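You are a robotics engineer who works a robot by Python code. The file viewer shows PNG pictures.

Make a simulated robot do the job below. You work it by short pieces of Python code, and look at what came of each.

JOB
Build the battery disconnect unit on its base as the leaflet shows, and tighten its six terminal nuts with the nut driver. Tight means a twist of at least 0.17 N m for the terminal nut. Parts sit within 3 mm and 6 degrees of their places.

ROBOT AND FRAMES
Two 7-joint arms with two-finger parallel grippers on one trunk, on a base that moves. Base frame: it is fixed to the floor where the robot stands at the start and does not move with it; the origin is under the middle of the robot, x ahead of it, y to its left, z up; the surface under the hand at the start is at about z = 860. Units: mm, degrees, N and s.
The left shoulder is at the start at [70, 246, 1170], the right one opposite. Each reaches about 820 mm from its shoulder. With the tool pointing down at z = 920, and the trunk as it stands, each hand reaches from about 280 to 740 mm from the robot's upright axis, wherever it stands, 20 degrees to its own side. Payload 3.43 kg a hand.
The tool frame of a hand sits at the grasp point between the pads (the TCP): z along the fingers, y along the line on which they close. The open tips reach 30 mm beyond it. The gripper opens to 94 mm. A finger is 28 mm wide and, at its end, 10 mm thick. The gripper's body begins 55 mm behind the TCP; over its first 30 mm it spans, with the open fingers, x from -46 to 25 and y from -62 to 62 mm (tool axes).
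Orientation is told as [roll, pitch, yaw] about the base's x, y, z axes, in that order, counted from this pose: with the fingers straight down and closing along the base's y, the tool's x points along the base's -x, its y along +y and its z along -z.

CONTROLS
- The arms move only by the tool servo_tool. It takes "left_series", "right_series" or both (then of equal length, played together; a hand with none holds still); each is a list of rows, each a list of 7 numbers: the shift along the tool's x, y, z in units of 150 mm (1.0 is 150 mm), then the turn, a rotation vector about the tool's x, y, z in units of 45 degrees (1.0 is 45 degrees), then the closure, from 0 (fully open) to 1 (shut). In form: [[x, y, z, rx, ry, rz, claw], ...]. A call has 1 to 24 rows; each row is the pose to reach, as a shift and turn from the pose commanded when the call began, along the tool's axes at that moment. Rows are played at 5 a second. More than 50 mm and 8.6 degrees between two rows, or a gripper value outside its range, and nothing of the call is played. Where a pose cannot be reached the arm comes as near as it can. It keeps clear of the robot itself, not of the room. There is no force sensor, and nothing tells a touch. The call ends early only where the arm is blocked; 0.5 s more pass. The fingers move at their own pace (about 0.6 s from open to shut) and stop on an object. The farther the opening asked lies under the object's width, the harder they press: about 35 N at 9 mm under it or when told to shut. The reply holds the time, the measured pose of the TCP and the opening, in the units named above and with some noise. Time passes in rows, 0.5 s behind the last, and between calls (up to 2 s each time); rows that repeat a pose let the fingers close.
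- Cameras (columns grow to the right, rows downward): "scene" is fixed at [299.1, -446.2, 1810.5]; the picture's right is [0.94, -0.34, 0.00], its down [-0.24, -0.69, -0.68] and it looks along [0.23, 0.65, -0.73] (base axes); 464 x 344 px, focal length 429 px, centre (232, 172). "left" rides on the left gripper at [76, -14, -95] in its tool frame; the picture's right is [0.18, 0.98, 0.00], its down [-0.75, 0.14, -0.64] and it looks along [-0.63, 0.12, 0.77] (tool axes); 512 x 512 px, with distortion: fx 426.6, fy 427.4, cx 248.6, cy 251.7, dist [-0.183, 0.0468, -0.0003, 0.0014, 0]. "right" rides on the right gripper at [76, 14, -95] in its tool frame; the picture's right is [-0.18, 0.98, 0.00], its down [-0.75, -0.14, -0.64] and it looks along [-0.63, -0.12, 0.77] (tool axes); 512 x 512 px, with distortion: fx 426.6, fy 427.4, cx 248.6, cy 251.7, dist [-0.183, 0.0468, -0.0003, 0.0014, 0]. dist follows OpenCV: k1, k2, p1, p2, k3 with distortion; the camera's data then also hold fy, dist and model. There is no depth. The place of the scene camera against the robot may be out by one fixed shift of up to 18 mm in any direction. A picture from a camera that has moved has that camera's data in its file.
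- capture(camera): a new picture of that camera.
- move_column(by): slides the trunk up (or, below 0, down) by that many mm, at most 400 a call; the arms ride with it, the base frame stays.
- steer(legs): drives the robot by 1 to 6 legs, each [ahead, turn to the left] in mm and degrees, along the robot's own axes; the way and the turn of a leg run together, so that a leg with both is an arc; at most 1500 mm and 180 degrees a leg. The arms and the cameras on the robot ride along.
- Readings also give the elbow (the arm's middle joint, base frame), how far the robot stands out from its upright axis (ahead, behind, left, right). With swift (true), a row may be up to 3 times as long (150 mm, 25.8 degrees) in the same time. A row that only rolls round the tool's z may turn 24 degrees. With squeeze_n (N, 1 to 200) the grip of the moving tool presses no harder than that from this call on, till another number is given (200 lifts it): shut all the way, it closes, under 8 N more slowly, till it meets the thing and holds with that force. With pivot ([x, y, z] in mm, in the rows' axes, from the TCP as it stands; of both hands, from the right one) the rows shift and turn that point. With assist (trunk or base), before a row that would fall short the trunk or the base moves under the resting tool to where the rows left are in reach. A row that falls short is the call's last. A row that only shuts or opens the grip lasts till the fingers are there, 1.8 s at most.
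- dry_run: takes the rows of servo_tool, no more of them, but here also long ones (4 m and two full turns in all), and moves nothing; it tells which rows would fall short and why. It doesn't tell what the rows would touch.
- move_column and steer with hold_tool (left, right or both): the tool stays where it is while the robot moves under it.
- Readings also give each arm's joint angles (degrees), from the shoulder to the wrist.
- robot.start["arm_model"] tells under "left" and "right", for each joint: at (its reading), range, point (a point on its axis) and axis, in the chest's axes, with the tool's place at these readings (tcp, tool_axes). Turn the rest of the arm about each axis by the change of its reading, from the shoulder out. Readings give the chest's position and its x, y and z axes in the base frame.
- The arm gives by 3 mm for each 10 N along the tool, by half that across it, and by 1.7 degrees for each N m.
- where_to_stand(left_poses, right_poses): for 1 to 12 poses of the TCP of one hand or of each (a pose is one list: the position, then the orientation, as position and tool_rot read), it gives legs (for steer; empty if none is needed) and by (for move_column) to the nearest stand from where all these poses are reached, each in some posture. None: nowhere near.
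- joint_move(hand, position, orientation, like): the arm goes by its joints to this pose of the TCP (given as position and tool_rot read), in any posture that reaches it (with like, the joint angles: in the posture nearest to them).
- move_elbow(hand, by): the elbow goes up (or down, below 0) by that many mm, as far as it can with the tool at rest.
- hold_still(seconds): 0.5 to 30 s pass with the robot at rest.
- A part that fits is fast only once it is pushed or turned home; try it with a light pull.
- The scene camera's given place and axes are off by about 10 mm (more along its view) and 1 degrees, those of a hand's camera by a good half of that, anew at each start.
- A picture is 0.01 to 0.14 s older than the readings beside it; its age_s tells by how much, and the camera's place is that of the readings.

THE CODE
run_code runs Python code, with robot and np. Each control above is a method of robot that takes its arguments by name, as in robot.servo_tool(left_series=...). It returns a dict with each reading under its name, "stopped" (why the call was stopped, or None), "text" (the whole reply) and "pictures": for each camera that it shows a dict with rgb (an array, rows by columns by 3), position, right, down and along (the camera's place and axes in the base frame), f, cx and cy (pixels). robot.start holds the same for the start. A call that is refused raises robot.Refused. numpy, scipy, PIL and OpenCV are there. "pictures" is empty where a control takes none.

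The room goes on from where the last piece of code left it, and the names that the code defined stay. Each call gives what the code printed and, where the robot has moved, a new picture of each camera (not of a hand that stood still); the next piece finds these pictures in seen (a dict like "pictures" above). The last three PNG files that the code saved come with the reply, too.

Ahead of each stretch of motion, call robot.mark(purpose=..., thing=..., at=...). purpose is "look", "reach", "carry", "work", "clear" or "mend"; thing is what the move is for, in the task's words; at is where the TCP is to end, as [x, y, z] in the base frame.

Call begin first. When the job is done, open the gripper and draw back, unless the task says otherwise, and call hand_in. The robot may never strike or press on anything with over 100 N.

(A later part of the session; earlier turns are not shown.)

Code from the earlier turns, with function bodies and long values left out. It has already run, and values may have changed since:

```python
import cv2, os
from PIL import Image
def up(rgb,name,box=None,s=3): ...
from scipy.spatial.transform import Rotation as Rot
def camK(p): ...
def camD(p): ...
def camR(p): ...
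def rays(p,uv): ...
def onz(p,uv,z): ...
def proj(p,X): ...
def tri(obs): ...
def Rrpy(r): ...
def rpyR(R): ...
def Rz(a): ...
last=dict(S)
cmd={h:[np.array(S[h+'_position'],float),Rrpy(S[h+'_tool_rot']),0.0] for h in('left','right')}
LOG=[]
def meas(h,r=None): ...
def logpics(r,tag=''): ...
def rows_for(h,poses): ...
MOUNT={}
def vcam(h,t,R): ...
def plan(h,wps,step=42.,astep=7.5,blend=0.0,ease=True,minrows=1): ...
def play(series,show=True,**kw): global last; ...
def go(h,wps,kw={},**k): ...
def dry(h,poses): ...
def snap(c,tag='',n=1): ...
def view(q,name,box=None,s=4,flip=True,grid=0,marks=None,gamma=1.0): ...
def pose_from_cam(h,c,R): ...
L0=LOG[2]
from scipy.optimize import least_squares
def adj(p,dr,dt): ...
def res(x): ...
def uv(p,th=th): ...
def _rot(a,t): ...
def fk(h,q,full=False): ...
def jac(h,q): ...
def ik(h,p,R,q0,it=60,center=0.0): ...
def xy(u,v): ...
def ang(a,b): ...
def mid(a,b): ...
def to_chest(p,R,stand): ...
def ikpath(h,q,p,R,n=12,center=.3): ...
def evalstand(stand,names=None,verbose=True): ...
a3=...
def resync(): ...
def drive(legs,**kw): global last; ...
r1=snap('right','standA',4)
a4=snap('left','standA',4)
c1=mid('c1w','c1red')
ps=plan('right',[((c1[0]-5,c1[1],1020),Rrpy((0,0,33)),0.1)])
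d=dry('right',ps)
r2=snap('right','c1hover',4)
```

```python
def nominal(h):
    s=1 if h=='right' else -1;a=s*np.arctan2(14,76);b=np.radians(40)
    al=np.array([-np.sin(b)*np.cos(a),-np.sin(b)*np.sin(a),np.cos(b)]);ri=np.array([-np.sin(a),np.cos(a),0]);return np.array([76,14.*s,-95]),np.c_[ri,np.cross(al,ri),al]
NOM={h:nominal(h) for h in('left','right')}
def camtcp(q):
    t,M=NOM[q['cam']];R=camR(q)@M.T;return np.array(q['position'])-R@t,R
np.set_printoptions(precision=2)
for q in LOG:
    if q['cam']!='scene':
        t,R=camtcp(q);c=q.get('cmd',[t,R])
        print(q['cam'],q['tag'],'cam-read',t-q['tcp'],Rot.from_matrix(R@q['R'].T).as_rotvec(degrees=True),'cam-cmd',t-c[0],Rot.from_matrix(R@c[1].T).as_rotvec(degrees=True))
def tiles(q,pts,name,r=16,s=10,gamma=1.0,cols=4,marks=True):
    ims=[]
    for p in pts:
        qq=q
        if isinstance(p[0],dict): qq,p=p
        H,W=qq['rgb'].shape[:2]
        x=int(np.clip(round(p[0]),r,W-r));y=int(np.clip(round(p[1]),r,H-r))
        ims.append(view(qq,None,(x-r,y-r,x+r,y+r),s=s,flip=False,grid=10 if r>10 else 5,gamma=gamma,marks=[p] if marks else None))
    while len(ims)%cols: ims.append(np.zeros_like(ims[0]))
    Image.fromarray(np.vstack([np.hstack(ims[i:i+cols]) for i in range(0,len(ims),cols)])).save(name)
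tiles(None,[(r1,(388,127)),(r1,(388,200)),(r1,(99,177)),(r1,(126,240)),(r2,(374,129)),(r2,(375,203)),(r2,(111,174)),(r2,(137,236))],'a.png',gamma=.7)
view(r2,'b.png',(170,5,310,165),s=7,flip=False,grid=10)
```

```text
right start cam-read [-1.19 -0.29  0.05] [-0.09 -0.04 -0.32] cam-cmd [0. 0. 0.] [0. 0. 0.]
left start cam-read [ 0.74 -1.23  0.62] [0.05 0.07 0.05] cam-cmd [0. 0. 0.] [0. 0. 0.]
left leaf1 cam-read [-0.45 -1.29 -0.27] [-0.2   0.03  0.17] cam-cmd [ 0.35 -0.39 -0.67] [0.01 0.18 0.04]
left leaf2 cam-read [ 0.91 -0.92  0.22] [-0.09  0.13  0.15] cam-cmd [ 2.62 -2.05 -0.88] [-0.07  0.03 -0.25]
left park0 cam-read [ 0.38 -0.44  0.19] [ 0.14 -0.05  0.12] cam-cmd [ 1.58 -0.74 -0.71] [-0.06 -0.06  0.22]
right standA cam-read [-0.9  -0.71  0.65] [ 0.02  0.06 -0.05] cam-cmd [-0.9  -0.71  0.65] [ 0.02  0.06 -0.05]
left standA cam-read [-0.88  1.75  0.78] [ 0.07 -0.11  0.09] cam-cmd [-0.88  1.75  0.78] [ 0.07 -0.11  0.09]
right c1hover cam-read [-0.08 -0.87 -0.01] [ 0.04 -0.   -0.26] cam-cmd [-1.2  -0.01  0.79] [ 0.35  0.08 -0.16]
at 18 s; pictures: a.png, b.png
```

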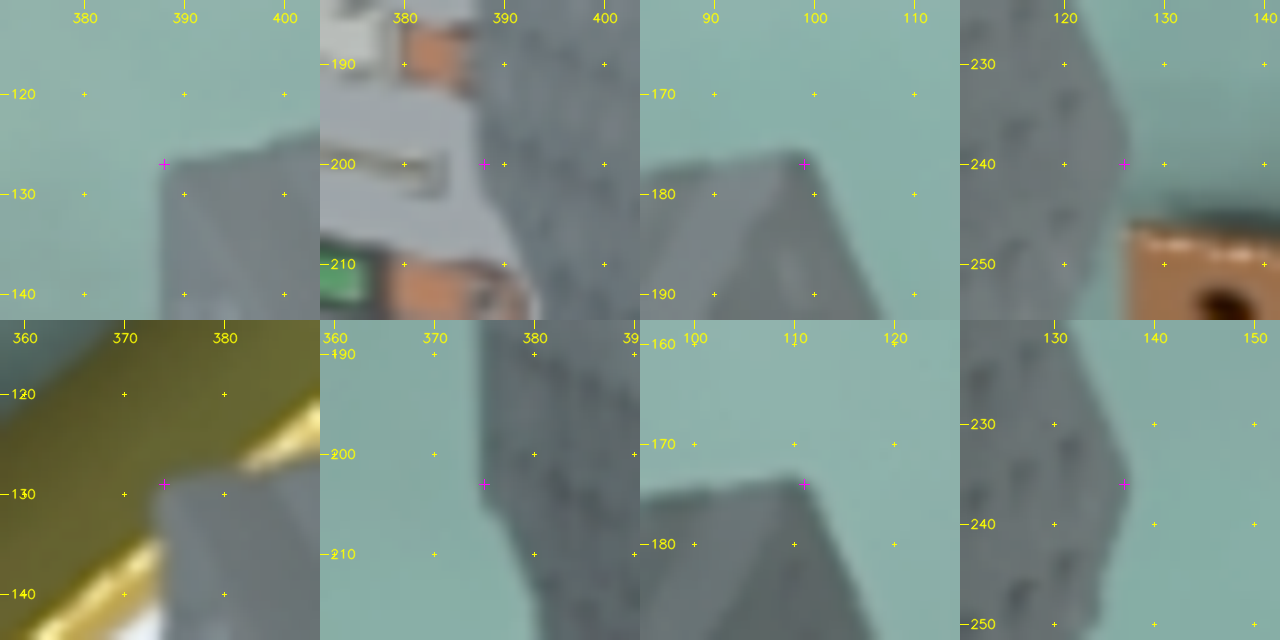

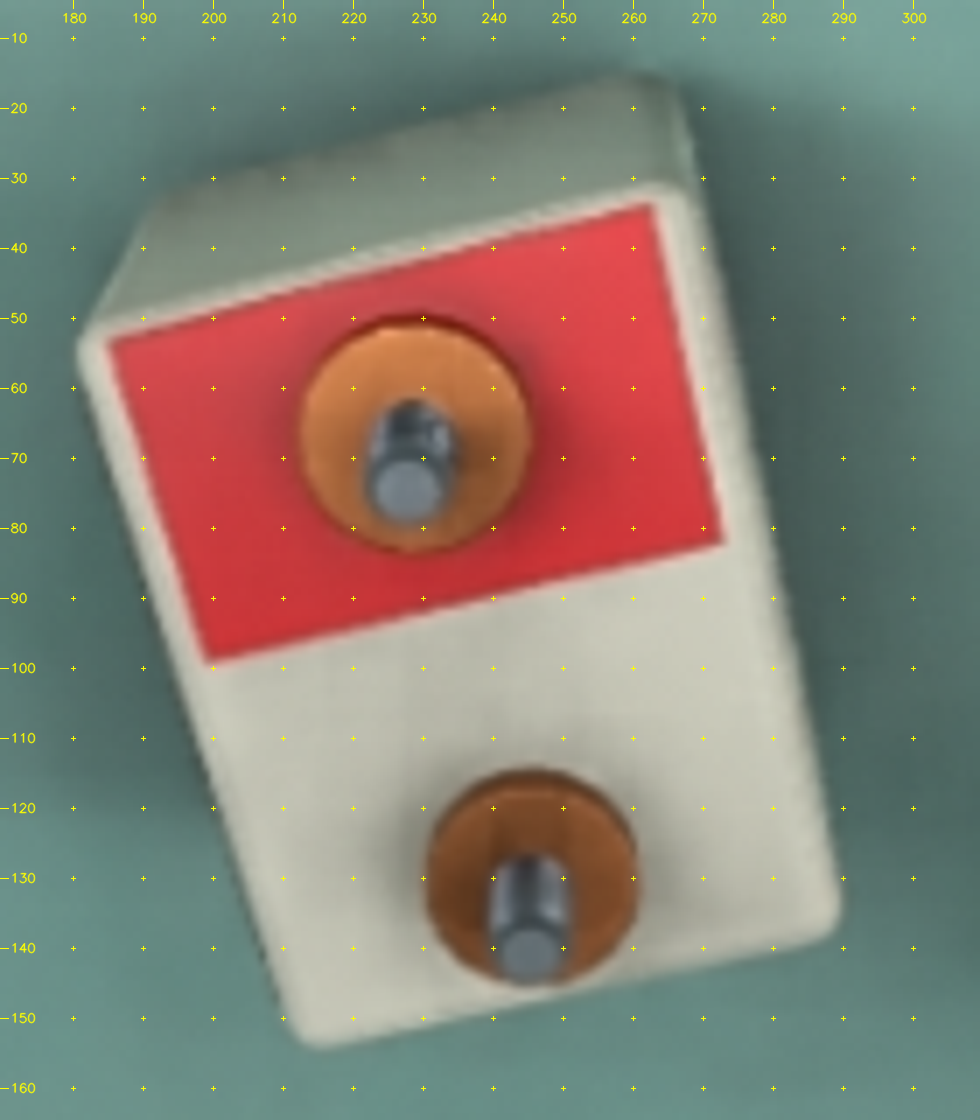

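```python
def blob(q,p,r=7,dark=True):
    """sub-pixel centre of a dark (hole) blob on copper"""
    a=q['rgb'].astype(float);g=a[...,0]
    if not dark: g=-a.mean(2)
    x,y=int(round(p[0])),int(round(p[1]))
    for _ in range(3):
        x0,y0=max(x-r,0),max(y-r,0);c=g[y0:y+r+1,x0:x+r+1];yy,xx=np.mgrid[y0:y0+c.shape[0],x0:x0+c.shape[1]]
        rr=np.hypot(xx-x,yy-y);bg=np.median(c[(rr>r-1.2)&(rr<=r+.5)]);fg=np.percentile(c[rr<=max(r/2.5,1.5)],70)
        w=np.clip((bg-c)/(bg-fg+1e-6)*1.5-.25,0,1)*(rr<=r)
        cx,cy=(w*xx).sum()/w.sum(),(w*yy).sum()/w.sum();x,y=int(round(cx)),int(round(cy))
    return np.array([cx,cy])
OBS=[]
def ob(q,name,p,s=0.4): OBS.append((q['id'],name,np.array(p,float),s))
hs=[(r1,'b2A',(243.5,81),7),(r1,'b2B',(213.5,161.5),6),(r2,'b2A',(339,246),7),(r2,'b2B',(294,317),6),(r1,'shA',(227,268),5),(r1,'shB',(136,254),5),
(L0,'b1A',(201.7,37.3),7),(L0,'b1B',(244.2,119.7),7),(L0,'fuseB',(27.2,136.3),6),(L0,'b2A',(211.8,283),5),(a3,'b1A',(276,108),7),(a3,'b1B',(371,68),7),(a3,'fuseB',(346,270),6),(a3,'fuseA',(251,267),6)]
T=[]
for q,n,p,r in hs:
    c=blob(q,p,r);ob(q,n,c);T.append((q,c))
tiles(None,T,'a.png',r=12,s=9,cols=5)
tiles(None,[(L0,(114,127)),(L0,(114,200)),(L0,(397,178)),(L0,(369,238)),(a3,(114,127)),(a3,(114,200)),(a4,(397,178)),(a4,(369,238)),(r1,(298,138)),(r2,(389,293)),(L0,(261,305.7)),(r1,(484,5))],'b.png',gamma=.7)
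```

```text
at 18 s; pictures: a.png, b.png
```

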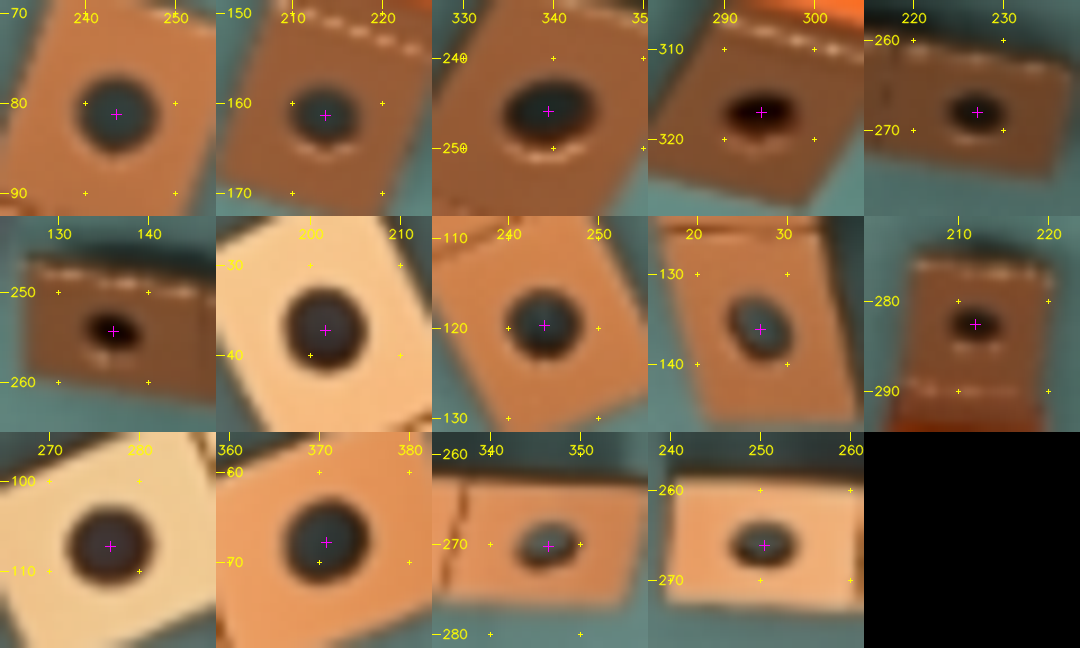

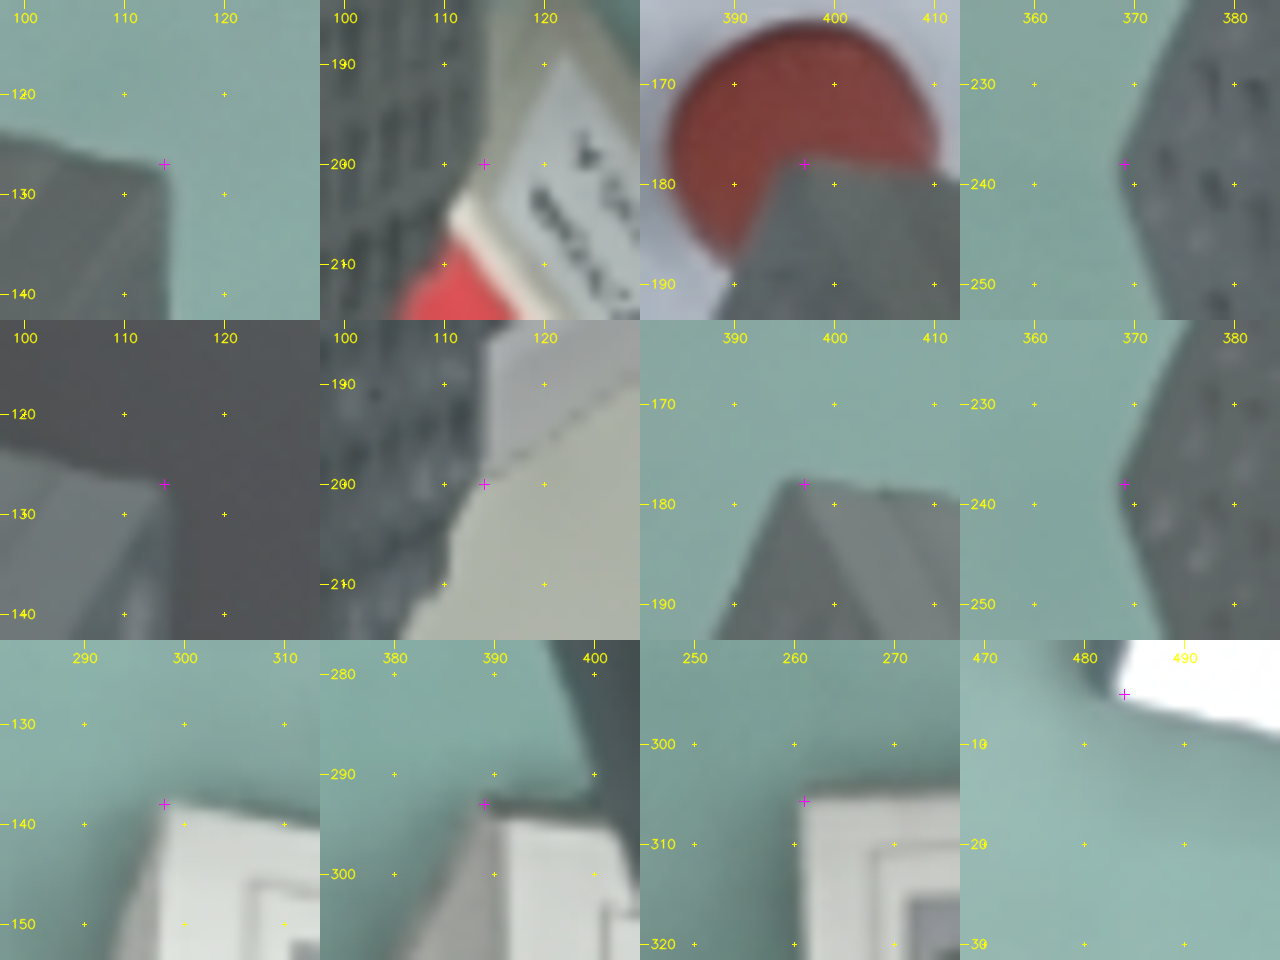

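```python
ob(r1,'leafC',(298.8,137.8),.8);ob(r2,'leafC',(391,294.3),.8);ob(L0,'leafC',(260.6,305.4),.8)
ob(r1,'baseBR',(482.7,6),.7);ob(L0,'baseBR',(370,206),.8)
FOBS=[('right',94.2,1,1,(387.5,126.7),.6),('right',94.2,-1,1,(387.4,201),1.5),('right',94.2,1,-1,(99.5,175.6),.6),('right',94.2,-1,-1,(127,238.5),1.2),
('right',84.7,1,1,(373.0,128.8),.6),('right',84.7,-1,1,(374.4,204),1.5),('right',84.7,1,-1,(110.6,173.2),.6),('right',84.7,-1,-1,(137.8,236),1.2),
('left',94.1,1,-1,(114.5,127.7),.6),('left',94.1,-1,-1,(114,199),1.5),('left',94.1,1,1,(395,177.2),.6),('left',94.1,-1,1,(368,238.5),1.2)]
HE={'left':np.zeros(6),'right':np.zeros(6)};LM={};DV={};FP=np.zeros(3)
K0=camK(L0);D0=camD(L0)
def fproj(Xc):
    x=Xc[:,:2]/Xc[:,2:];r2_=(x**2).sum(1,keepdims=True);k1,k2,p1,p2,_=D0
    xx,yy=x[:,:1],x[:,1:]
    xd=x*(1+k1*r2_+k2*r2_**2)+np.c_[2*p1*xx*yy+p2*(r2_+2*xx*xx),p1*(r2_+2*yy*yy)+2*p2*xx*yy]
    return xd*[K0[0,0],K0[1,1]]+K0[:2,2]
def rv(a): return Rot.from_rotvec(np.radians(a)).as_matrix()
def mount(h,he=None):
    he=HE[h] if he is None else he
    return NOM[h][0]+he[:3],rv(he[3:])@NOM[h][1]
WC=0.5
def tcp0(q):
    t,R=camtcp(q);d=Rot.from_matrix(R@q['R'].T).as_rotvec()
    return q['tcp']+WC*(t-q['tcp']),Rot.from_rotvec(WC*d).as_matrix()@q['R']
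def tcpq(q):
    t,R=tcp0(q);d=DV.get(q['id'],np.zeros(6));return t+d[:3],rv(d[3:])@R
def cal(q,tool=False):
    t,R=(np.zeros(3),np.eye(3)) if tool else tcpq(q)
    mt,M=mount(q['cam']);o=dict(q);o['position']=t+R@mt;o['right'],o['down'],o['along']=(R@M).T;return o
CONS=[]
def BA(sp=0.5,sr=0.12,verbose=True):
    global FP
    from scipy.sparse import lil_matrix
    cnt={}
    for i,n,p,s in OBS: cnt.setdefault(n,[]).append((i,p))
    names=[n for n in cnt if len(cnt[n])>1];vs=sorted({i for n in names for i,_ in cnt[n]})
    for n in names:
        if n not in LM: LM[n]=tri([(cal(LOG[i]),p) for i,p in cnt[n]])[0]
    ni={n:k for k,n in enumerate(names)};T0={i:tcp0(LOG[i]) for i in vs}
    by={i:[o for o in OBS if o[0]==i and o[1] in ni] for i in vs}
    by={i:(np.array([ni[o[1]] for o in v]),np.array([o[2] for o in v]),np.array([o[3] for o in v])[:,None]) for i,v in by.items()}
    x0=np.r_[HE['left'],HE['right'],FP,np.concatenate([DV.get(i,np.zeros(6)) for i in vs]),np.concatenate([LM[n] for n in names])];nv=len(vs)
    def f(x,parts=False):
        he={'left':x[:6],'right':x[6:12]};fp=x[12:15];dv=x[15:15+6*nv].reshape(-1,6);X=x[15+6*nv:].reshape(-1,3)
        m={h:mount(h,he[h]) for h in he};r=[];Rv=Rot.from_rotvec(np.radians(dv[:,3:])).as_matrix()
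        for k,i in enumerate(vs):
            t=T0[i][0]+dv[k,:3];R=Rv[k]@T0[i][1];mt,M=m[LOG[i]['cam']];ix,p,s=by[i]
            r.append(((fproj((X[ix]-t-R@mt)@(R@M))-p)/s).ravel())
        rf=[]
        for h,w,sx,sy,p,s in FOBS:
            P=np.array([[sx*(14+fp[0]),sy*(w/2+fp[1]),30+fp[2]]]);rf.append((fproj((P-m[h][0])@m[h][1])[0]-p)/s)
        rc=[np.atleast_1d(c({n:X[k] for n,k in ni.items()})) for c in CONS]
        if parts: return r,rf
        return np.concatenate(r+rf+rc+[x[:3]/3.5,x[3:6]/.45,x[6:9]/3.5,x[9:12]/.45,fp/[.7,.7,.3],(dv/[sp,sp,sp,sr,sr,sr]).ravel()])
    o=least_squares(f,x0,loss='soft_l1',f_scale=2.0,x_scale='jac');x=o.x
    HE['left'],HE['right'],FP=x[:6],x[6:12],x[12:15]
    for k,i in enumerate(vs): DV[i]=x[15+6*k:21+6*k]
    for n,k in ni.items(): LM[n]=x[15+6*nv+3*k:18+6*nv+3*k]
    sd=np.sqrt(np.diag(np.linalg.inv(o.jac.T@o.jac)))
    print('cost',round(o.cost,1),'dof',len(o.fun)-len(x),'HE L',HE['left'],sd[:6],'\nHE R',HE['right'],sd[6:12],'FP',FP)
    if verbose:
        r,rf=f(x,True)
        for k,i in enumerate(vs): print(i,LOG[i]['tag'],'dv',DV[i],'res max',np.abs(r[k]).max().round(1))
        print('finger',np.abs(rf).max(1))
        for n,k in ni.items(): print(n,LM[n],sd[15+6*nv+3*k:18+6*nv+3*k])
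    return o
CONS=[lambda L:[(L['b1A'][2]-L[n][2])/.3 for n in('b1B','b2A','b2B')]+[(L['fuseA' if 'fuseA' in L else 'fuseB'][2]-L['fuseB'][2])/.3]]
BA();
```

```text
cost 7.5 dof 39 HE L [-1.63 -0.94 -2.4   0.29  0.55 -0.37] [0.95 0.5  1.1  0.15 0.19 0.15] 
HE R [-2.11  1.32  1.89  0.21 -0.16  0.1 ] [1.09 0.83 1.12 0.27 0.29 0.17] FP [-0.18  0.68  0.  ]
2 start dv [-0.03  0.   -0.09  0.    0.04  0.01] res max 0.3
6 park0 dv [-0.07  0.04 -0.    0.01  0.02  0.  ] res max 0.1
7 standA dv [-0.1  -0.02 -0.06 -0.01  0.03 -0.01] res max 0.5
9 c1hover dv [ 0.21 -0.02  0.15  0.02 -0.05 -0.02] res max 0.3
finger [0.45 0.7  1.45 0.15 0.37 1.44 1.33 0.71 0.12 0.12 0.28 0.55]
b2A [722.39 416.93 866.76] [1.47 1.07 2.2 ]
b2B [808.11 421.1  866.76] [2.05 1.26 2.22]
b1A [434.42 366.69 866.76] [0.74 0.75 2.21]
b1B [503.69 417.52 866.77] [0.83 0.74 2.23]
fuseB [553.27 202.67 873.51] [1.88 2.2  3.98]
leafC [752.54 486.83 865.54] [2.04 1.52 2.82]
baseBR [574.61 573.35 865.52] [1.46 1.69 2.95]
at 18 s; pictures: none, as the robot has not moved
```

```python
q=cal(r2)
red=[(185,53.3),(262.8,33.3),(273,82),(199,99.3)]
print('bottom edge',onz(q,[(200,28.7),(255,15.3)],860))
for z in (900,904,908):
    X=onz(q,red,z);print(z,X.tolist(),np.linalg.norm(np.diff(np.r_[X,X[:1]],axis=0),axis=1),[np.degrees(np.arctan2(*(X[a]-X[b])[1::-1])) for a,b in((3,0),(2,1))],np.degrees(np.arctan2(*(X[1]-X[0])[1::-1])))
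    print('   top edge',onz(q,[(200,45.5),(255,32.3)],z).tolist(),'far',onz(q,[(220,153.7),(282,139.3)],z).tolist())
    print('   pads',onz(q,[(228.8,67.3),(245.6,131)],z+3).tolist(),'tips',onz(q,[(228,74.5),(245,141)],z+14).tolist())
print(tri([(cal(a3),(477.5,227)),(q,(245.6,131))]),tri([(cal(L0),(119.5,245)),(q,(245.6,131))]))
```

```text
bottom edge [[617.85 269.8  860.  ]
 [599.63 295.64 860.  ]]
900 [[622.5223973216133, 267.66374214501775, 900.0], [599.6889658425408, 299.0555958709261, 900.0], [619.7724703914769, 313.3524742613101, 900.0], [642.4235915861469, 281.7862753697547, 900.0]] [38.82 24.65 38.85 24.4 ] [np.float64(35.360748271769936), np.float64(35.44598740369568)] 126.03094545617199
   top edge [[616.3069763181355, 273.2665216937219, 900.0], [600.674897276704, 295.4508512504254, 900.0]] far [[667.8774286038529, 302.76613062281757, 900.0], [646.8699339470459, 330.9199920376056, 900.0]]
   pads [[620.3637716836264, 289.87134119568503, 903.0], [648.6643409523822, 310.2892824201971, 903.0]] tips [[620.5429557512334, 289.97581363595503, 914.0], [649.2665021888307, 310.24783950979787, 914.0]]
904 [[621.356590611721, 267.80012146348923, 904.0], [598.9501054885693, 298.6050008852437, 904.0], [618.6580826407957, 312.6345519518564, 904.0], [640.8856663719685, 281.658587322697, 904.0]] [38.09 24.19 38.13 23.95] [np.float64(35.360748271769936), np.float64(35.44598740369564)] 126.03094545617189
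   top edge [[615.2573874159075, 273.2981385583529, 904.0], [599.9176016808202, 295.06765886172707, 904.0]] far [[665.8635599044007, 302.2461549445183, 904.0], [645.248869688703, 329.8735870073643, 904.0]]
   pads [[619.2223202020562, 289.58850981124937, 907.0], [646.986190411287, 309.6192401019965, 907.0]] tips [[619.3351152597357, 289.6753302972333, 918.0], [647.483970054883, 309.541759881964, 918.0]]
908 [[620.1907839018287, 267.9365007819607, 908.0], [598.2112451345977, 298.1544058995613, 908.0], [617.5436948901144, 311.91662964240265, 908.0], [639.34774115779, 281.5308992756392, 908.0]] [37.37 23.73 37.4  23.49] [np.float64(35.360748271769815), np.float64(35.44598740369559)] 126.03094545617199
   top edge [[614.2077985136793, 273.32975542298385, 908.0], [599.1603060849365, 294.6844664730288, 908.0]] far [[663.8496912049484, 301.7261792662191, 908.0], [643.6278054303602, 328.827181977123, 908.0]]
   pads [[618.0808687204859, 289.30567842681364, 911.0], [645.3080398701918, 308.949197783796, 911.0]] tips [[618.1272747682381, 289.3748469585116, 922.0], [645.7014379209352, 308.8356802541302, 922.0]]
(array([646.46, 309.42, 908.51]), [array([-0.1, -0. ]), array([0. , 0.2])]) (array([646.03, 309.43, 910.12]), [array([-0.2, -0.3]), array([0.3, 0.8])])
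at 18 s; pictures: none, as the robot has not moved
```

```python
def cl(w): return float(np.clip(1-w/94.1,0,1))
def Y(a): return Rrpy((0,0,a))
def grip(h,w,**kw):
    return play({h:[(cmd[h][0],cmd[h][1],cl(w))]},**kw)
g=np.array([632.8,299.5,910])
robot.mark(purpose='reach',thing='contactor',at=g.tolist())
go('right',[(g+[0,0,45],Y(35.7),cl(64)),(g,Y(35.7),cl(62),25)])
r3=snap('right','c1open',3)
grip('right',25)
r4=snap('right','c1grip',3)
Image.fromarray(np.hstack([view(r3,None,(80,40,420,380),s=2,flip=False,grid=20),view(r4,None,(80,40,420,380),s=2,flip=False,grid=20)])).save('a.png')
```

```text
t=20.1 right pos [631.7 301.  908.5] rot [0.1, -0.1, 35.7] w 62.2 err [-1.1  1.5 -1.5] [ 0.14 -0.02  0.  ] J [141.0, 14.1, -27.4, 108.1, 23.1, -37.2, -33.6]
t=20.7 right pos [631.2 298.8 910.1] rot [0.0, -0.1, 35.7] w 43.4 err [-1.6 -0.7  0.1] [ 0.06 -0.08 -0.  ] J [141.0, 13.9, -27.5, 108.2, 23.1, -37.2, -33.6]
at 21 s; pictures: scene, right, a.png
```

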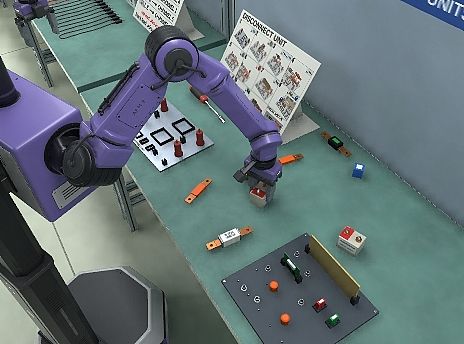

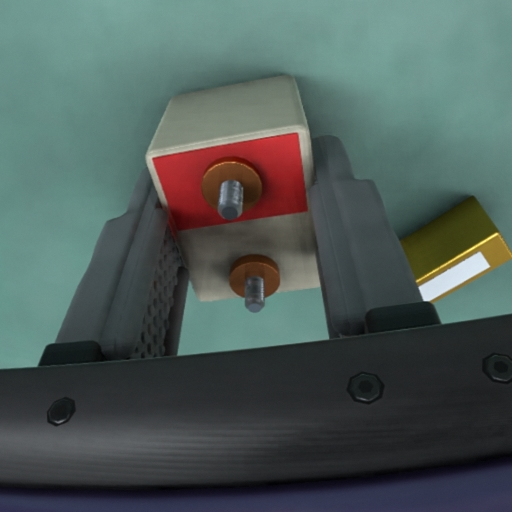

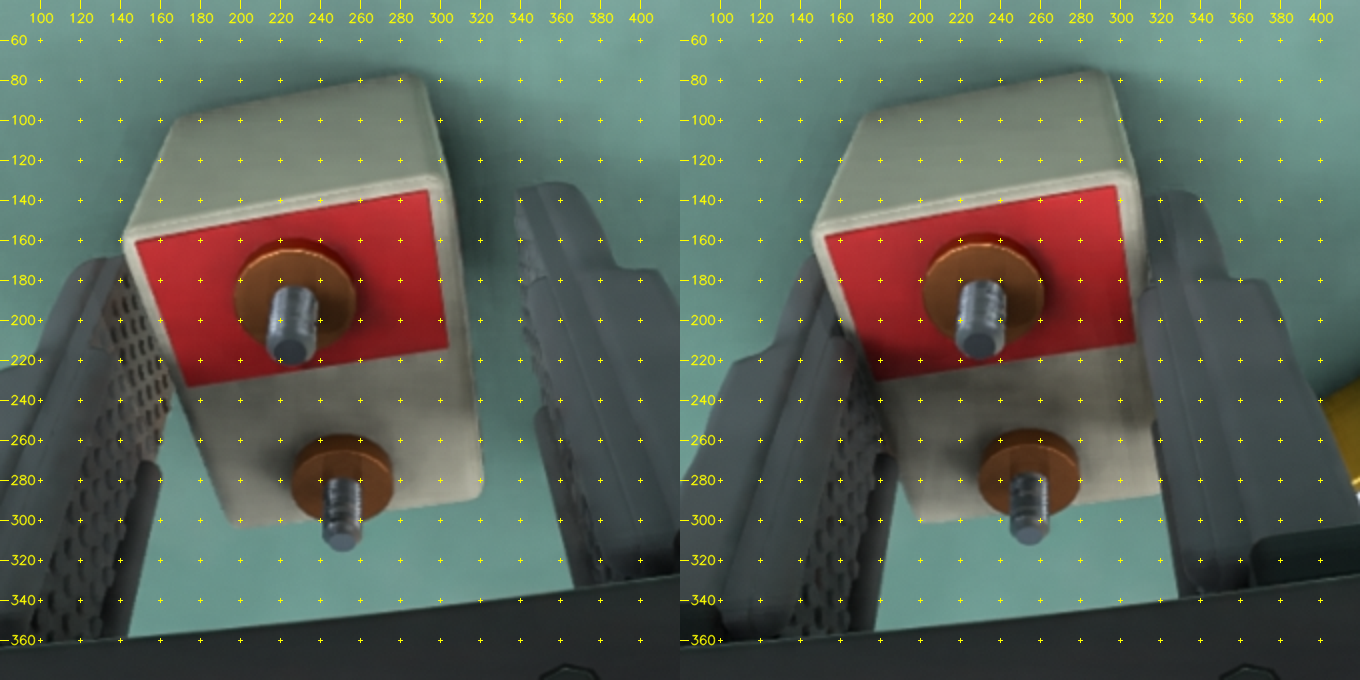

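```python
from scipy.ndimage import map_coordinates, gaussian_filter
def undist(uv): 
    n=cv2.undistortPointsIter(np.array(uv,float).reshape(-1,1,2),K0,D0,None,None,(3,50,1e-9)).reshape(-1,2);return n
def redist(n): n=np.atleast_2d(n);return fproj(np.c_[n,np.ones(len(n))])
def edgepts(img,a,b,w=3,t0=.12,t1=.88,n=24,sign=0):
    A,B=undist([a,b]);ts=np.linspace(t0,t1,n);P=redist(A+ts[:,None]*(B-A))
    d=np.array(b,float)-a;d/=np.linalg.norm(d);nr=np.array([-d[1],d[0]]);os_=np.arange(-w,w+.01,.25);out=[]
    for p in P:
        c=p+os_[:,None]*nr
        if c.min()<0 or c.max()>511: continue
        if img.ndim==2:
            v=map_coordinates(img,c.T[::-1],order=3,prefilter=False);g=np.gradient(v);g=np.abs(g) if sign==0 else np.clip(sign*g,0,None)
        else:
            g=np.linalg.norm([np.gradient(map_coordinates(img[...,k],c.T[::-1],order=3,prefilter=False)) for k in range(img.shape[2])],axis=0)
        k=g.argmax();m=(np.abs(os_-os_[k])<=1.25);ww=np.clip(g-.5*g[k],0,None)*m
        if ww.sum()>0: out.append(p+nr*(ww@os_)/ww.sum())
    return np.array(out)
def fitline(P):
    N=undist(P);keep=np.ones(len(N),bool)
    for _ in range(4):
        c=N[keep].mean(0);d=np.linalg.svd(N[keep]-c)[2][0];nr=np.array([-d[1],d[0]]);r=(N-c)@nr*427
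        keep=np.abs(r)<max(2*np.median(np.abs(r))*1.5,.25)
    return np.r_[nr,-c@nr]
def poly(q,pts,w=3,img=None,**k):
    img=q['rgb'].astype(float) if img is None else img
    pts=np.array(pts,float)
    for it in range(2):
        L=[fitline(edgepts(img,pts[i],pts[(i+1)%len(pts)],w=w if it==0 else 2,**k)) for i in range(len(pts))]
        X=np.array([np.cross(L[i-1],L[i]) for i in range(len(pts))]);pts=redist(X[:,:2]/X[:,2:])
    return pts
def redimg(q): a=q['rgb'].astype(float);return a[...,1]
R2=poly(r2,red,img=redimg(r2));R3=poly(r3,[(147.5,160.5),(294,134.5),(304,213.5),(173.5,233.5)],img=redimg(r3));R4=poly(r4,[(152,157.5),(298,132),(307.5,211),(178,230.5)],img=redimg(r4))
print(R2,R3,R4)
for k in range(4): ob(r2,f'c1red{k}',R2[k],.3);ob(r3,f'c1red{k}',R3[k],.3)
CONS.append(lambda L:[(L['c1red0'][2]-L[f'c1red{k}'][2])/.1 for k in(1,2,3)])
tiles(None,[(r3,(337,135)),(r3,(140,168)),(r2,(397,92)),(r2,(424,126)),(r3,(474,199)),(r3,(503,236)),(r2,(358.5,176.5)),(r3,(430,303))],'a.png',gamma=.7)
for q in(r3,r4): print(camtcp(q)[0],q['tcp'])
BA();
```

```text
[[184.5   53.23]
 [262.63  33.56]
 [273.06  82.2 ]
 [199.05  99.55]] [[146.37 160.1 ]
 [293.63 134.16]
 [303.96 213.53]
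 [173.26 233.41]] [[151.05 157.36]
 [297.67 131.59]
 [307.49 210.71]
 [177.19 230.42]]
[631.29 299.89 910.34] [631.7 301.  908.5]
[631.17 299.85 912.07] [631.2 298.8 910.1]
cost 8.1 dof 46 HE L [-1.9  -0.87 -2.24  0.3   0.6  -0.36] [0.87 0.46 1.07 0.14 0.18 0.14] 
HE R [-2.52  1.14  1.92  0.16 -0.02  0.08] [0.93 0.64 1.11 0.2  0.22 0.15] FP [-0.22  0.6   0.  ]
2 start dv [-0.03  0.02 -0.11  0.01  0.05  0.01] res max 0.3
6 park0 dv [-0.11  0.02 -0.    0.    0.03  0.01] res max 0.2
7 standA dv [-0.09 -0.02 -0.07 -0.01  0.03 -0.01] res max 0.6
9 c1hover dv [ 0.06 -0.02  0.18  0.03 -0.05 -0.03] res max 0.5
10 c1open dv [ 0.17 -0.    0.   -0.01  0.01  0.01] res max 0.3
finger [0.45 0.71 1.41 0.2  0.39 1.45 1.42 0.74 0.13 0.1  0.27 0.54]
b2A [721.94 416.86 866.44] [1.24 0.94 1.92]
b2B [807.5  420.99 866.41] [1.75 1.1  1.94]
b1A [434.29 366.69 866.43] [0.72 0.68 1.92]
b1B [503.56 417.52 866.43] [0.79 0.7  1.94]
fuseB [553.23 202.52 872.86] [1.86 1.98 3.69]
leafC [752.   486.69 865.23] [1.77 1.47 2.51]
baseBR [574.11 573.05 865.75] [1.22 1.65 2.71]
c1red0 [620.7  267.63 905.26] [0.82 0.47 1.65]
c1red1 [598.58 298.43 905.25] [0.73 0.52 1.65]
c1red2 [618.15 312.46 905.26] [0.79 0.58 1.65]
c1red3 [640.26 281.74 905.27] [0.92 0.48 1.65]
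at 21 s; pictures: a.png
```

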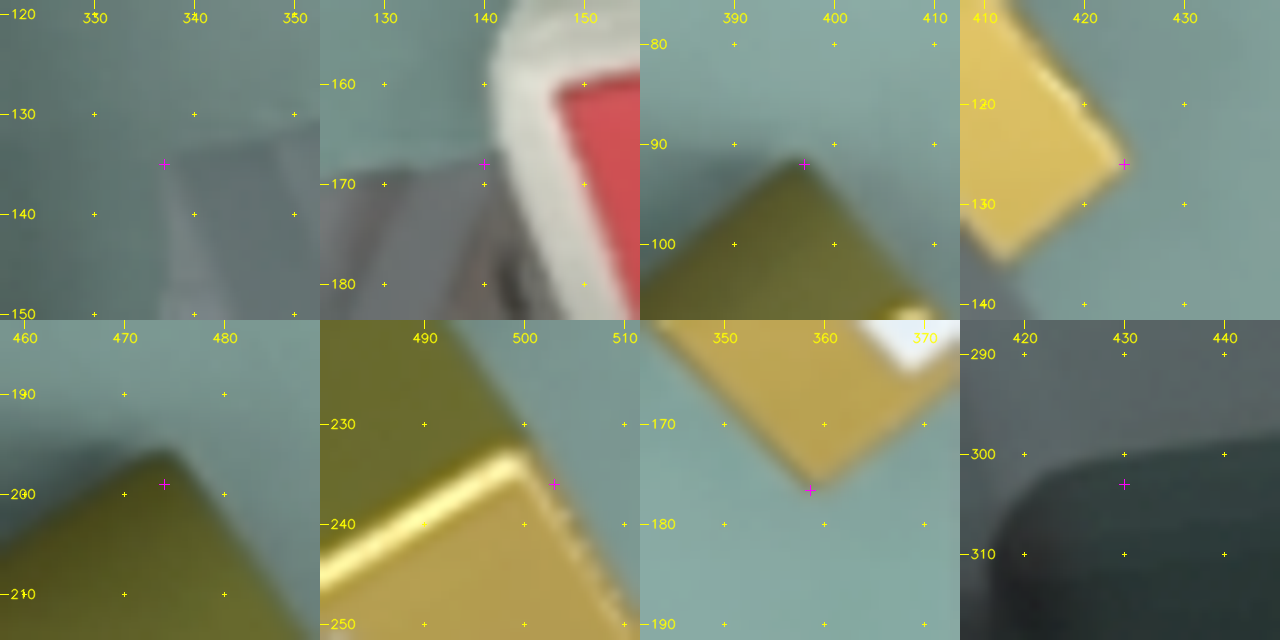

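```python
_snap=snap
def snap(c,tag='',n=3):
    q=_snap(c,tag,n)
    if c!='scene':
        q['J']=np.array(last[c+'_joint angles']);q['chest']=np.array(last['chest position']);q['chestR']=np.array(last['chest axes']).T
    return q
q=cal(r4,tool=True)
# in-hand: red patch of known size
sz=np.array([np.linalg.norm(LM['c1red0']-LM['c1red1']),np.linalg.norm(LM['c1red1']-LM['c1red2'])]);print(sz)
for z in(4,5,6,7):
    X=onz(q,R4,z);print(z,X.mean(0),np.linalg.norm(np.diff(np.r_[X,X[:1]],axis=0),axis=1),np.degrees(np.arctan2(*(X[1]-X[0])[:2])),onz(q,[(231.7,186),(254.3,279.5)],z-3).tolist())
robot.mark(purpose='carry',thing='contactor',at=[500,686,915])
c=cmd['right'][2]
ps=plan('right',[(g+[0,0,90],Y(38),c,35),((500,686,1035),Y(108),c)],blend=1.5);print(len(ps),dry('right',ps))
play({'right':ps});r5=snap('right','c1overbase')
view(r5,'a.png',(0,0,512,380),s=2.5,grid=20,flip=False)
```

```text
[37.92 24.08]
4 [16.74 -0.03  4.  ] [37.48 23.78 37.41 23.81] 0.03611269874193571 [[18.123823730412603, 0.20308699695925547, 1.0], [-15.423782824378549, 0.14980167256954857, 1.0]]
5 [16.15 -0.19  5.  ] [37.86 24.03 37.79 24.05] 0.03611269874193852 [[17.535448692307888, 0.044265261718159366, 2.0], [-16.368753702025415, -0.009586461498091836, 2.0]]
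6 [15.57 -0.34  6.  ] [38.25 24.27 38.18 24.3 ] 0.03611269874193062 [[16.94707365420318, -0.11455647352293674, 3.0], [-17.31372457967231, -0.1689745955657358, 3.000000000000014]]
7 [14.98 -0.5   7.  ] [38.63 24.52 38.57 24.54] 0.036112698741943956 [[16.358698616098472, -0.27337820876403285, 4.0], [-18.258695457319178, -0.328362729633378, 4.0]]
14 every row is in reach
t=24.1 right pos [ 497.8  686.2 1035.5] rot [-0.2, -0.2, 108.1] w 43.5 err [-2.2  0.2  0.5] [ 0.25 -0.13  0.1 ] J [144.9, -10.6, 20.0, 87.0, 14.3, -66.2, -31.7]
at 24 s; pictures: scene, right, a.png
```

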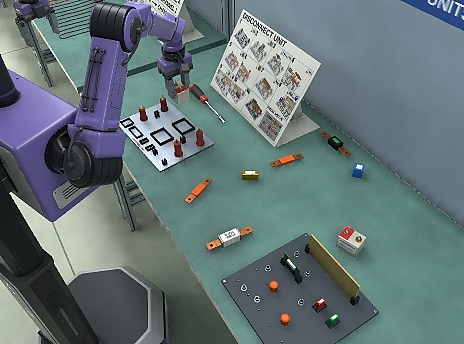

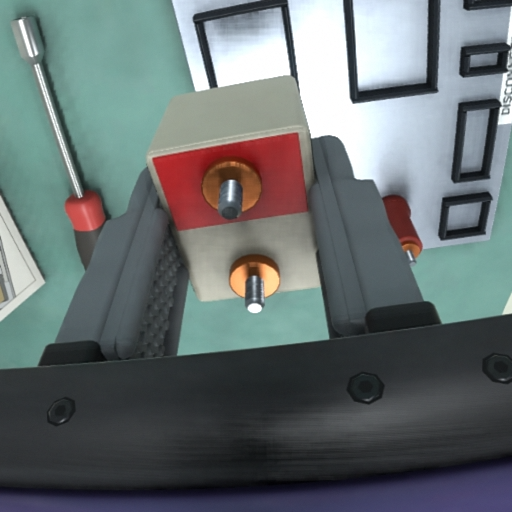

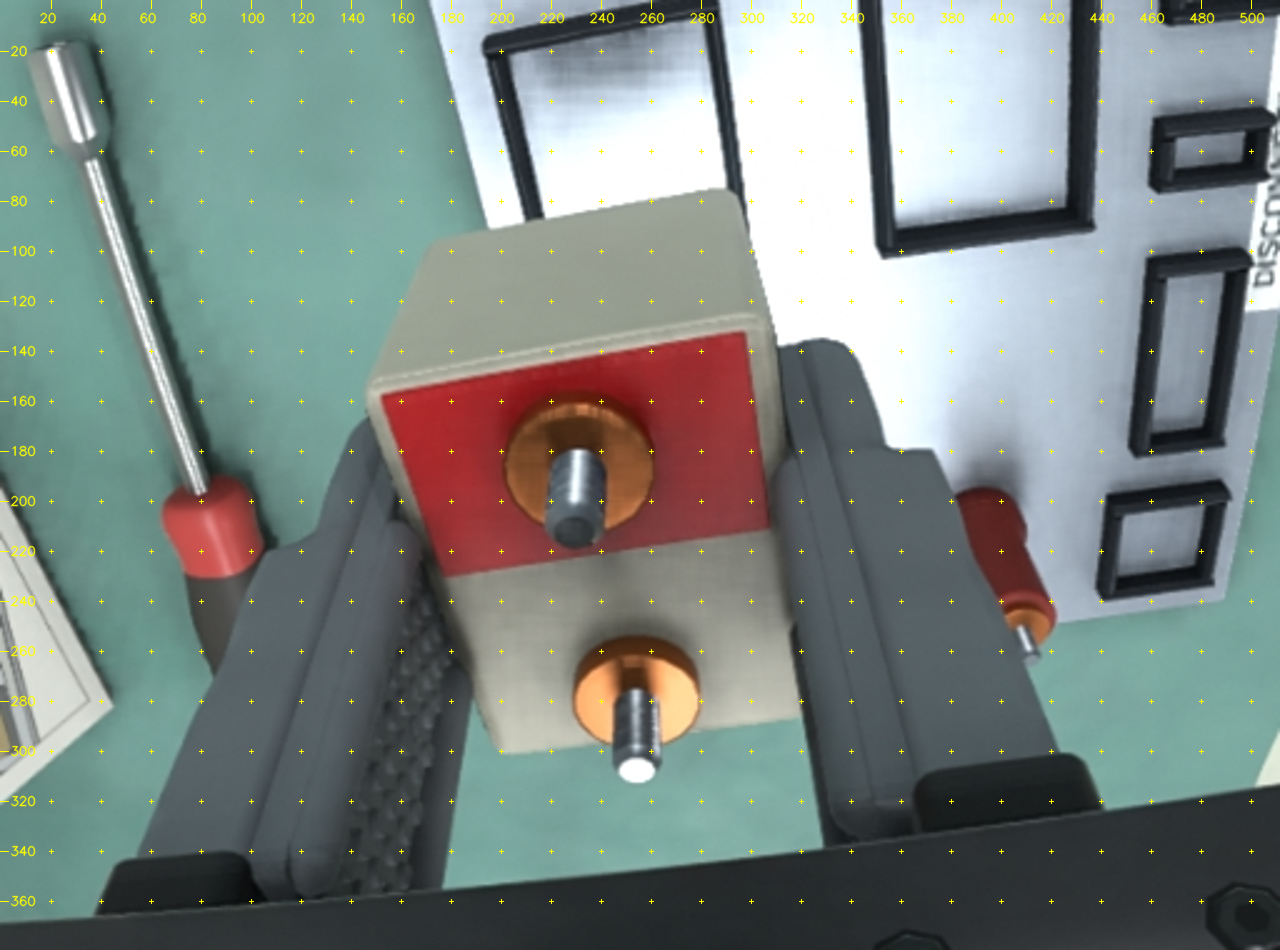

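```python
view(r5,'a.png',(165,0,450,120),s=5,grid=10,flip=False,gamma=.6)
view(L0,'b.png',(365,0,512,215),s=5,grid=10,flip=False,gamma=.6)
Image.fromarray(np.vstack([view(a4,None,(185,275,365,350),s=6,grid=10,flip=False,gamma=.6),view(r5,None,(332,150,512,275),s=6,grid=10,flip=False,gamma=.6)])).save('c.png')
```

```text
at 24 s; pictures: a.png, b.png, c.png
```

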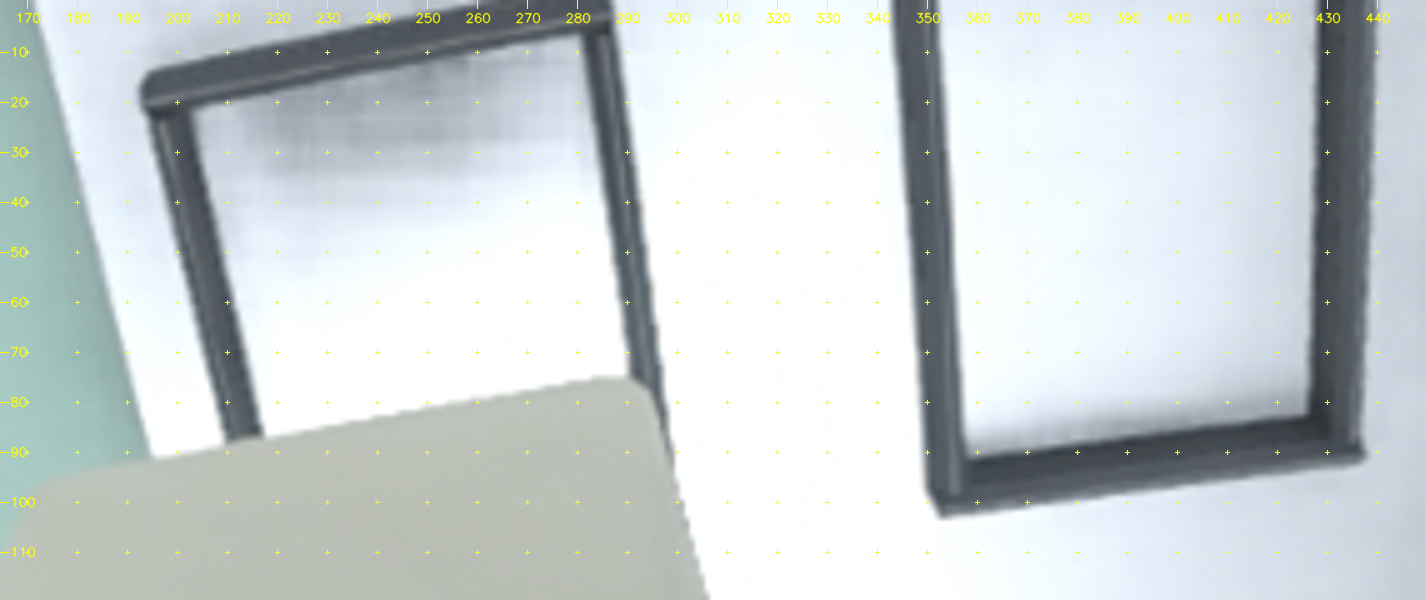

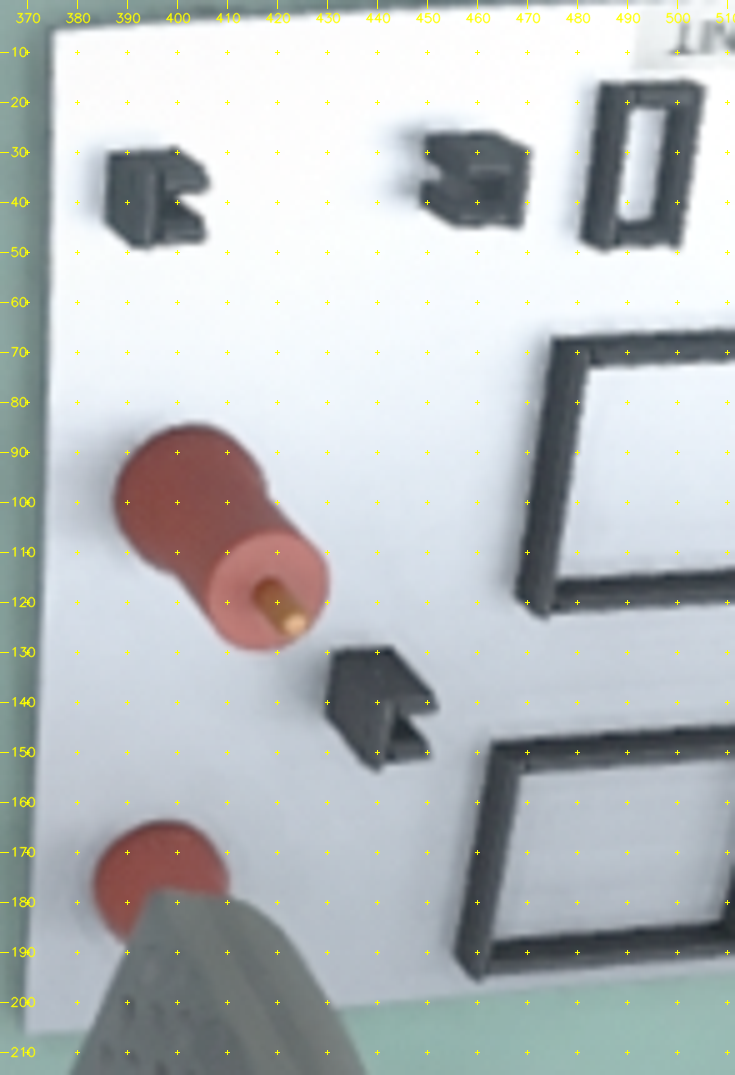

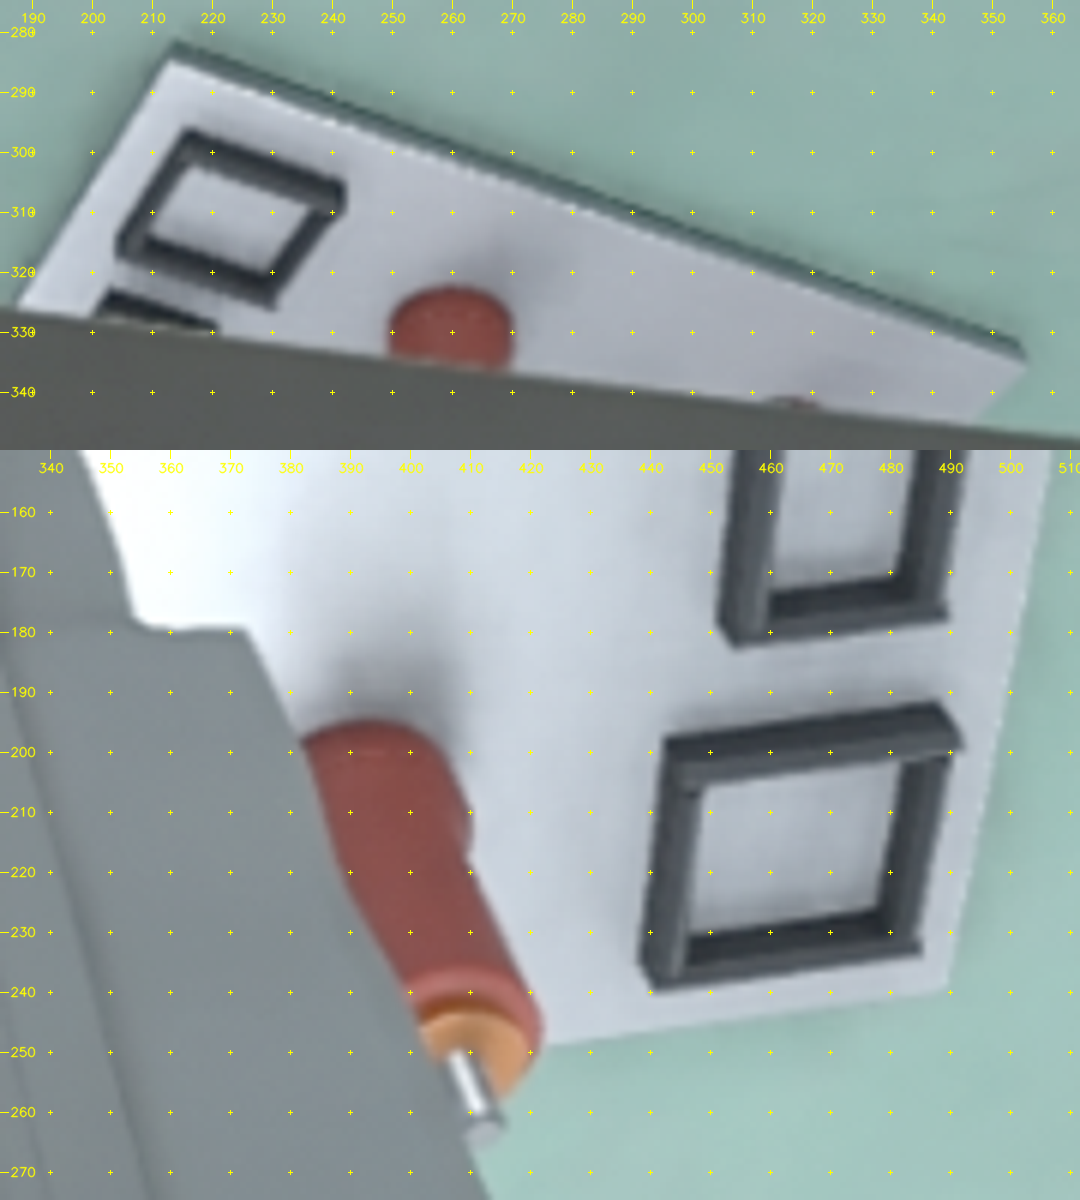

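```python
ob(r5,'baseFL',(489.3,239.3),.7);ob(a4,'baseFL',(213,284.7),.7);ob(a4,'baseBL',(355.5,336),.7);ob(L0,'baseFR',(375,5.5),.7)
ob(r5,'frB_BRtop',(193,20),1.5);ob(L0,'frB_BRtop',(460,195),1.5)
CONS.append(lambda L:[(L['baseFL'][2]-L['baseBR'][2])/.2])
BA(verbose=False);print({k:LM[k] for k in('baseFL','baseBR','frB_BRtop')})
def seg(q,a,b,z,w=2.5,gam=.6,**k):
    img=255*(q['rgb'].astype(float)/255)**gam
    P=edgepts(img,a,b,w=w,**k);X=onz(cal(q),P,z)[:,:2]
    keep=np.ones(len(X),bool)
    for _ in range(3):
        c=X[keep].mean(0);d=np.linalg.svd(X[keep]-c)[2][0];r=(X-c)@np.array([-d[1],d[0]]);keep=np.abs(r)<max(3*np.median(np.abs(r)),.1)
    return c,np.degrees(np.arctan2(d[1],d[0]))%180
BY=18.0
def bl(p): return (Rz(-BY)@np.r_[np.array(p)[:2],0])[:2]
Z=865
for n,q,a,b in [('back edge',r5,(172,0),(194.5,90)),('B near outer',r5,(197,13.5),(254,0.5)),('B back inner',r5,(203,21),(217.5,87)),('B front inner',r5,(281,7),(291,75)),
 ('F far inner',r5,(357.5,91),(426,82.5)),('F front inner',r5,(428,0),(426.3,82)),('F back outer',r5,(343,0),(349.7,97)),('front edge',r5,(506,150),(489.5,239)),('left edge',r5,(424,248.7),(489,239.3)),
 ('L0 right edge',L0,(375,6),(370,206)),('L0 front edge',L0,(375,5.5),(490,0.5)),('L0 back edge',L0,(425,201),(511,194.5)),('L0 B right outer',L0,(463,148),(455.5,190)),('L0 F right outer',L0,(475,67),(467.5,118)),('L0 B front outer',L0,(463,147.5),(511,144.5)),('L0 B back inner',L0,(463,187.5),(508,184)),('L0 B left inner',L0,(511,173),(509,184)),('L0 F back inner',L0,(475,115.3),(511,113)),
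 ('a4 left',a4,(213,284.7),(355.5,336))]:
    try:
        c,a_=seg(q,a,b,Z);print(f'{n:18s}',bl(c),round(a_,2))
    except Exception as e: print(n,e)
```

```text
cost 8.8 dof 49 HE L [-1.84 -0.62 -2.21  0.36  0.58 -0.28] [0.85 0.41 1.02 0.14 0.17 0.12] 
HE R [-2.7   1.46  1.98  0.26  0.03  0.15] [0.89 0.54 1.05 0.17 0.21 0.13] FP [-0.23  0.58  0.  ]
{'baseFL': array([283.79, 790.95, 866.2 ]), 'baseBR': array([574.25, 572.34, 866.19]), 'frB_BRtop': array([531.9 , 659.6 , 879.96])}
back edge          [721.53 477.68] 107.78
B near outer       [693.26 461.91] 17.87
B back inner       [707.05 486.5 ] 107.71
B front inner      [661.21 487.2 ] 108.2
F far inner        [597.81 525.5 ] 17.94
F front inner      [576.53 499.12] 107.87
F back outer       [625.93 497.12] 108.01
front edge         [513.51 621.22] 107.93
left edge          [541.5  665.73] 17.73
L0 right edge      [608.57 366.41] 18.07
L0 front edge      [516.03 396.13] 108.14
L0 back edge       [722.28 482.05] 110.64
L0 B right outer   [686.49 463.9 ] 18.14
L0 F right outer   [599.29 463.76] 18.17
L0 B front outer   [660.75 491.65] 108.05
L0 B back inner    [710.15 499.51] 107.88
L0 B left inner OpenCV(4.12.0) /io/opencv/modules/calib3d/src/undistort.dispatch.cpp:347: error: (-215:Assertion failed) CV_IS_MAT(_src) && CV_IS_MAT(_dst) && (_src->rows == 1 || _src->cols == 1) && (_dst->rows == 1 || _dst->cols == 1) && _src->cols + _src->rows - 1 == _dst->rows + _dst->cols - 1 && (CV_MAT_TYPE(_src->type) == CV_32FC2 || CV_MAT_TYPE(_src->type) == CV_64FC2) && (CV_MAT_TYPE(_dst->type) == CV_32FC2 || CV_MAT_TYPE(_dst->type) == CV_64FC2) in function 'cvUndistortPointsInternal'

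L0 F back inner    [625.45 491.34] 108.01
a4 left            [613.74 664.03] 18.14
at 24 s; pictures: none, as the robot has not moved
```

```python
def W(v,u,z): return np.r_[(Rz(BY)@[v,u,0])[:2],z]
tg=W(684.1,495.75,916);print(tg)
go('right',[(tg+[0,0,45],Y(107.95),c),(tg+[0,0,19],Y(107.95),c,20)])
r6=snap('right','c1above')
def pose_report(q):
    t,R=camtcp(q);pf=q['chestR']@fk(q['cam'],q['J'])[0]+q['chest']
    print('cmd',bl(q['cmd'][0]),q['cmd'][0][2].round(2),'read',bl(q['tcp']),q['tcp'][2],'cam',bl(t),t[2].round(2),'fk',bl(pf),pf[2].round(2),'rpy',rpyR(R))
pose_report(r5);pose_report(r6)
view(r6,'a.png',(100,0,512,260),s=3.3,grid=20,flip=False,gamma=.6)
```

```text
[497.42 682.88 916.  ]
Traceback (most recent call last):
  File "code25", line 4, in <module>
    go('right',[(tg+[0,0,45],Y(107.95),c),(tg+[0,0,19],Y(107.95),c,20)])
    ~~^^^^^^^^^^^^^^^^^^^^^^^^^^^^^^^^^^^^^^^^^^^^^^^^^^^^^^^^^^^^^^^^^^
  File "code4", line 47, in go
    def go(h,wps,kw={},**k): return play({h:plan(h,wps,**k)},**kw)
                                            ~~~~^^^^^^^^^^^
  File "code4", line 26, in plan
    out.append((p,sl(u).as_matrix(),float(np.interp(u,s,C))))
                                          ~~~~~~~~~^^^^^^^
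ValueError: setting an array element with a sequence. The requested array has an inhomogeneous shape after 1 dimensions. The detected shape was (3,) + inhomogeneous part.
at 24 s; pictures: none, as the robot has not moved
```

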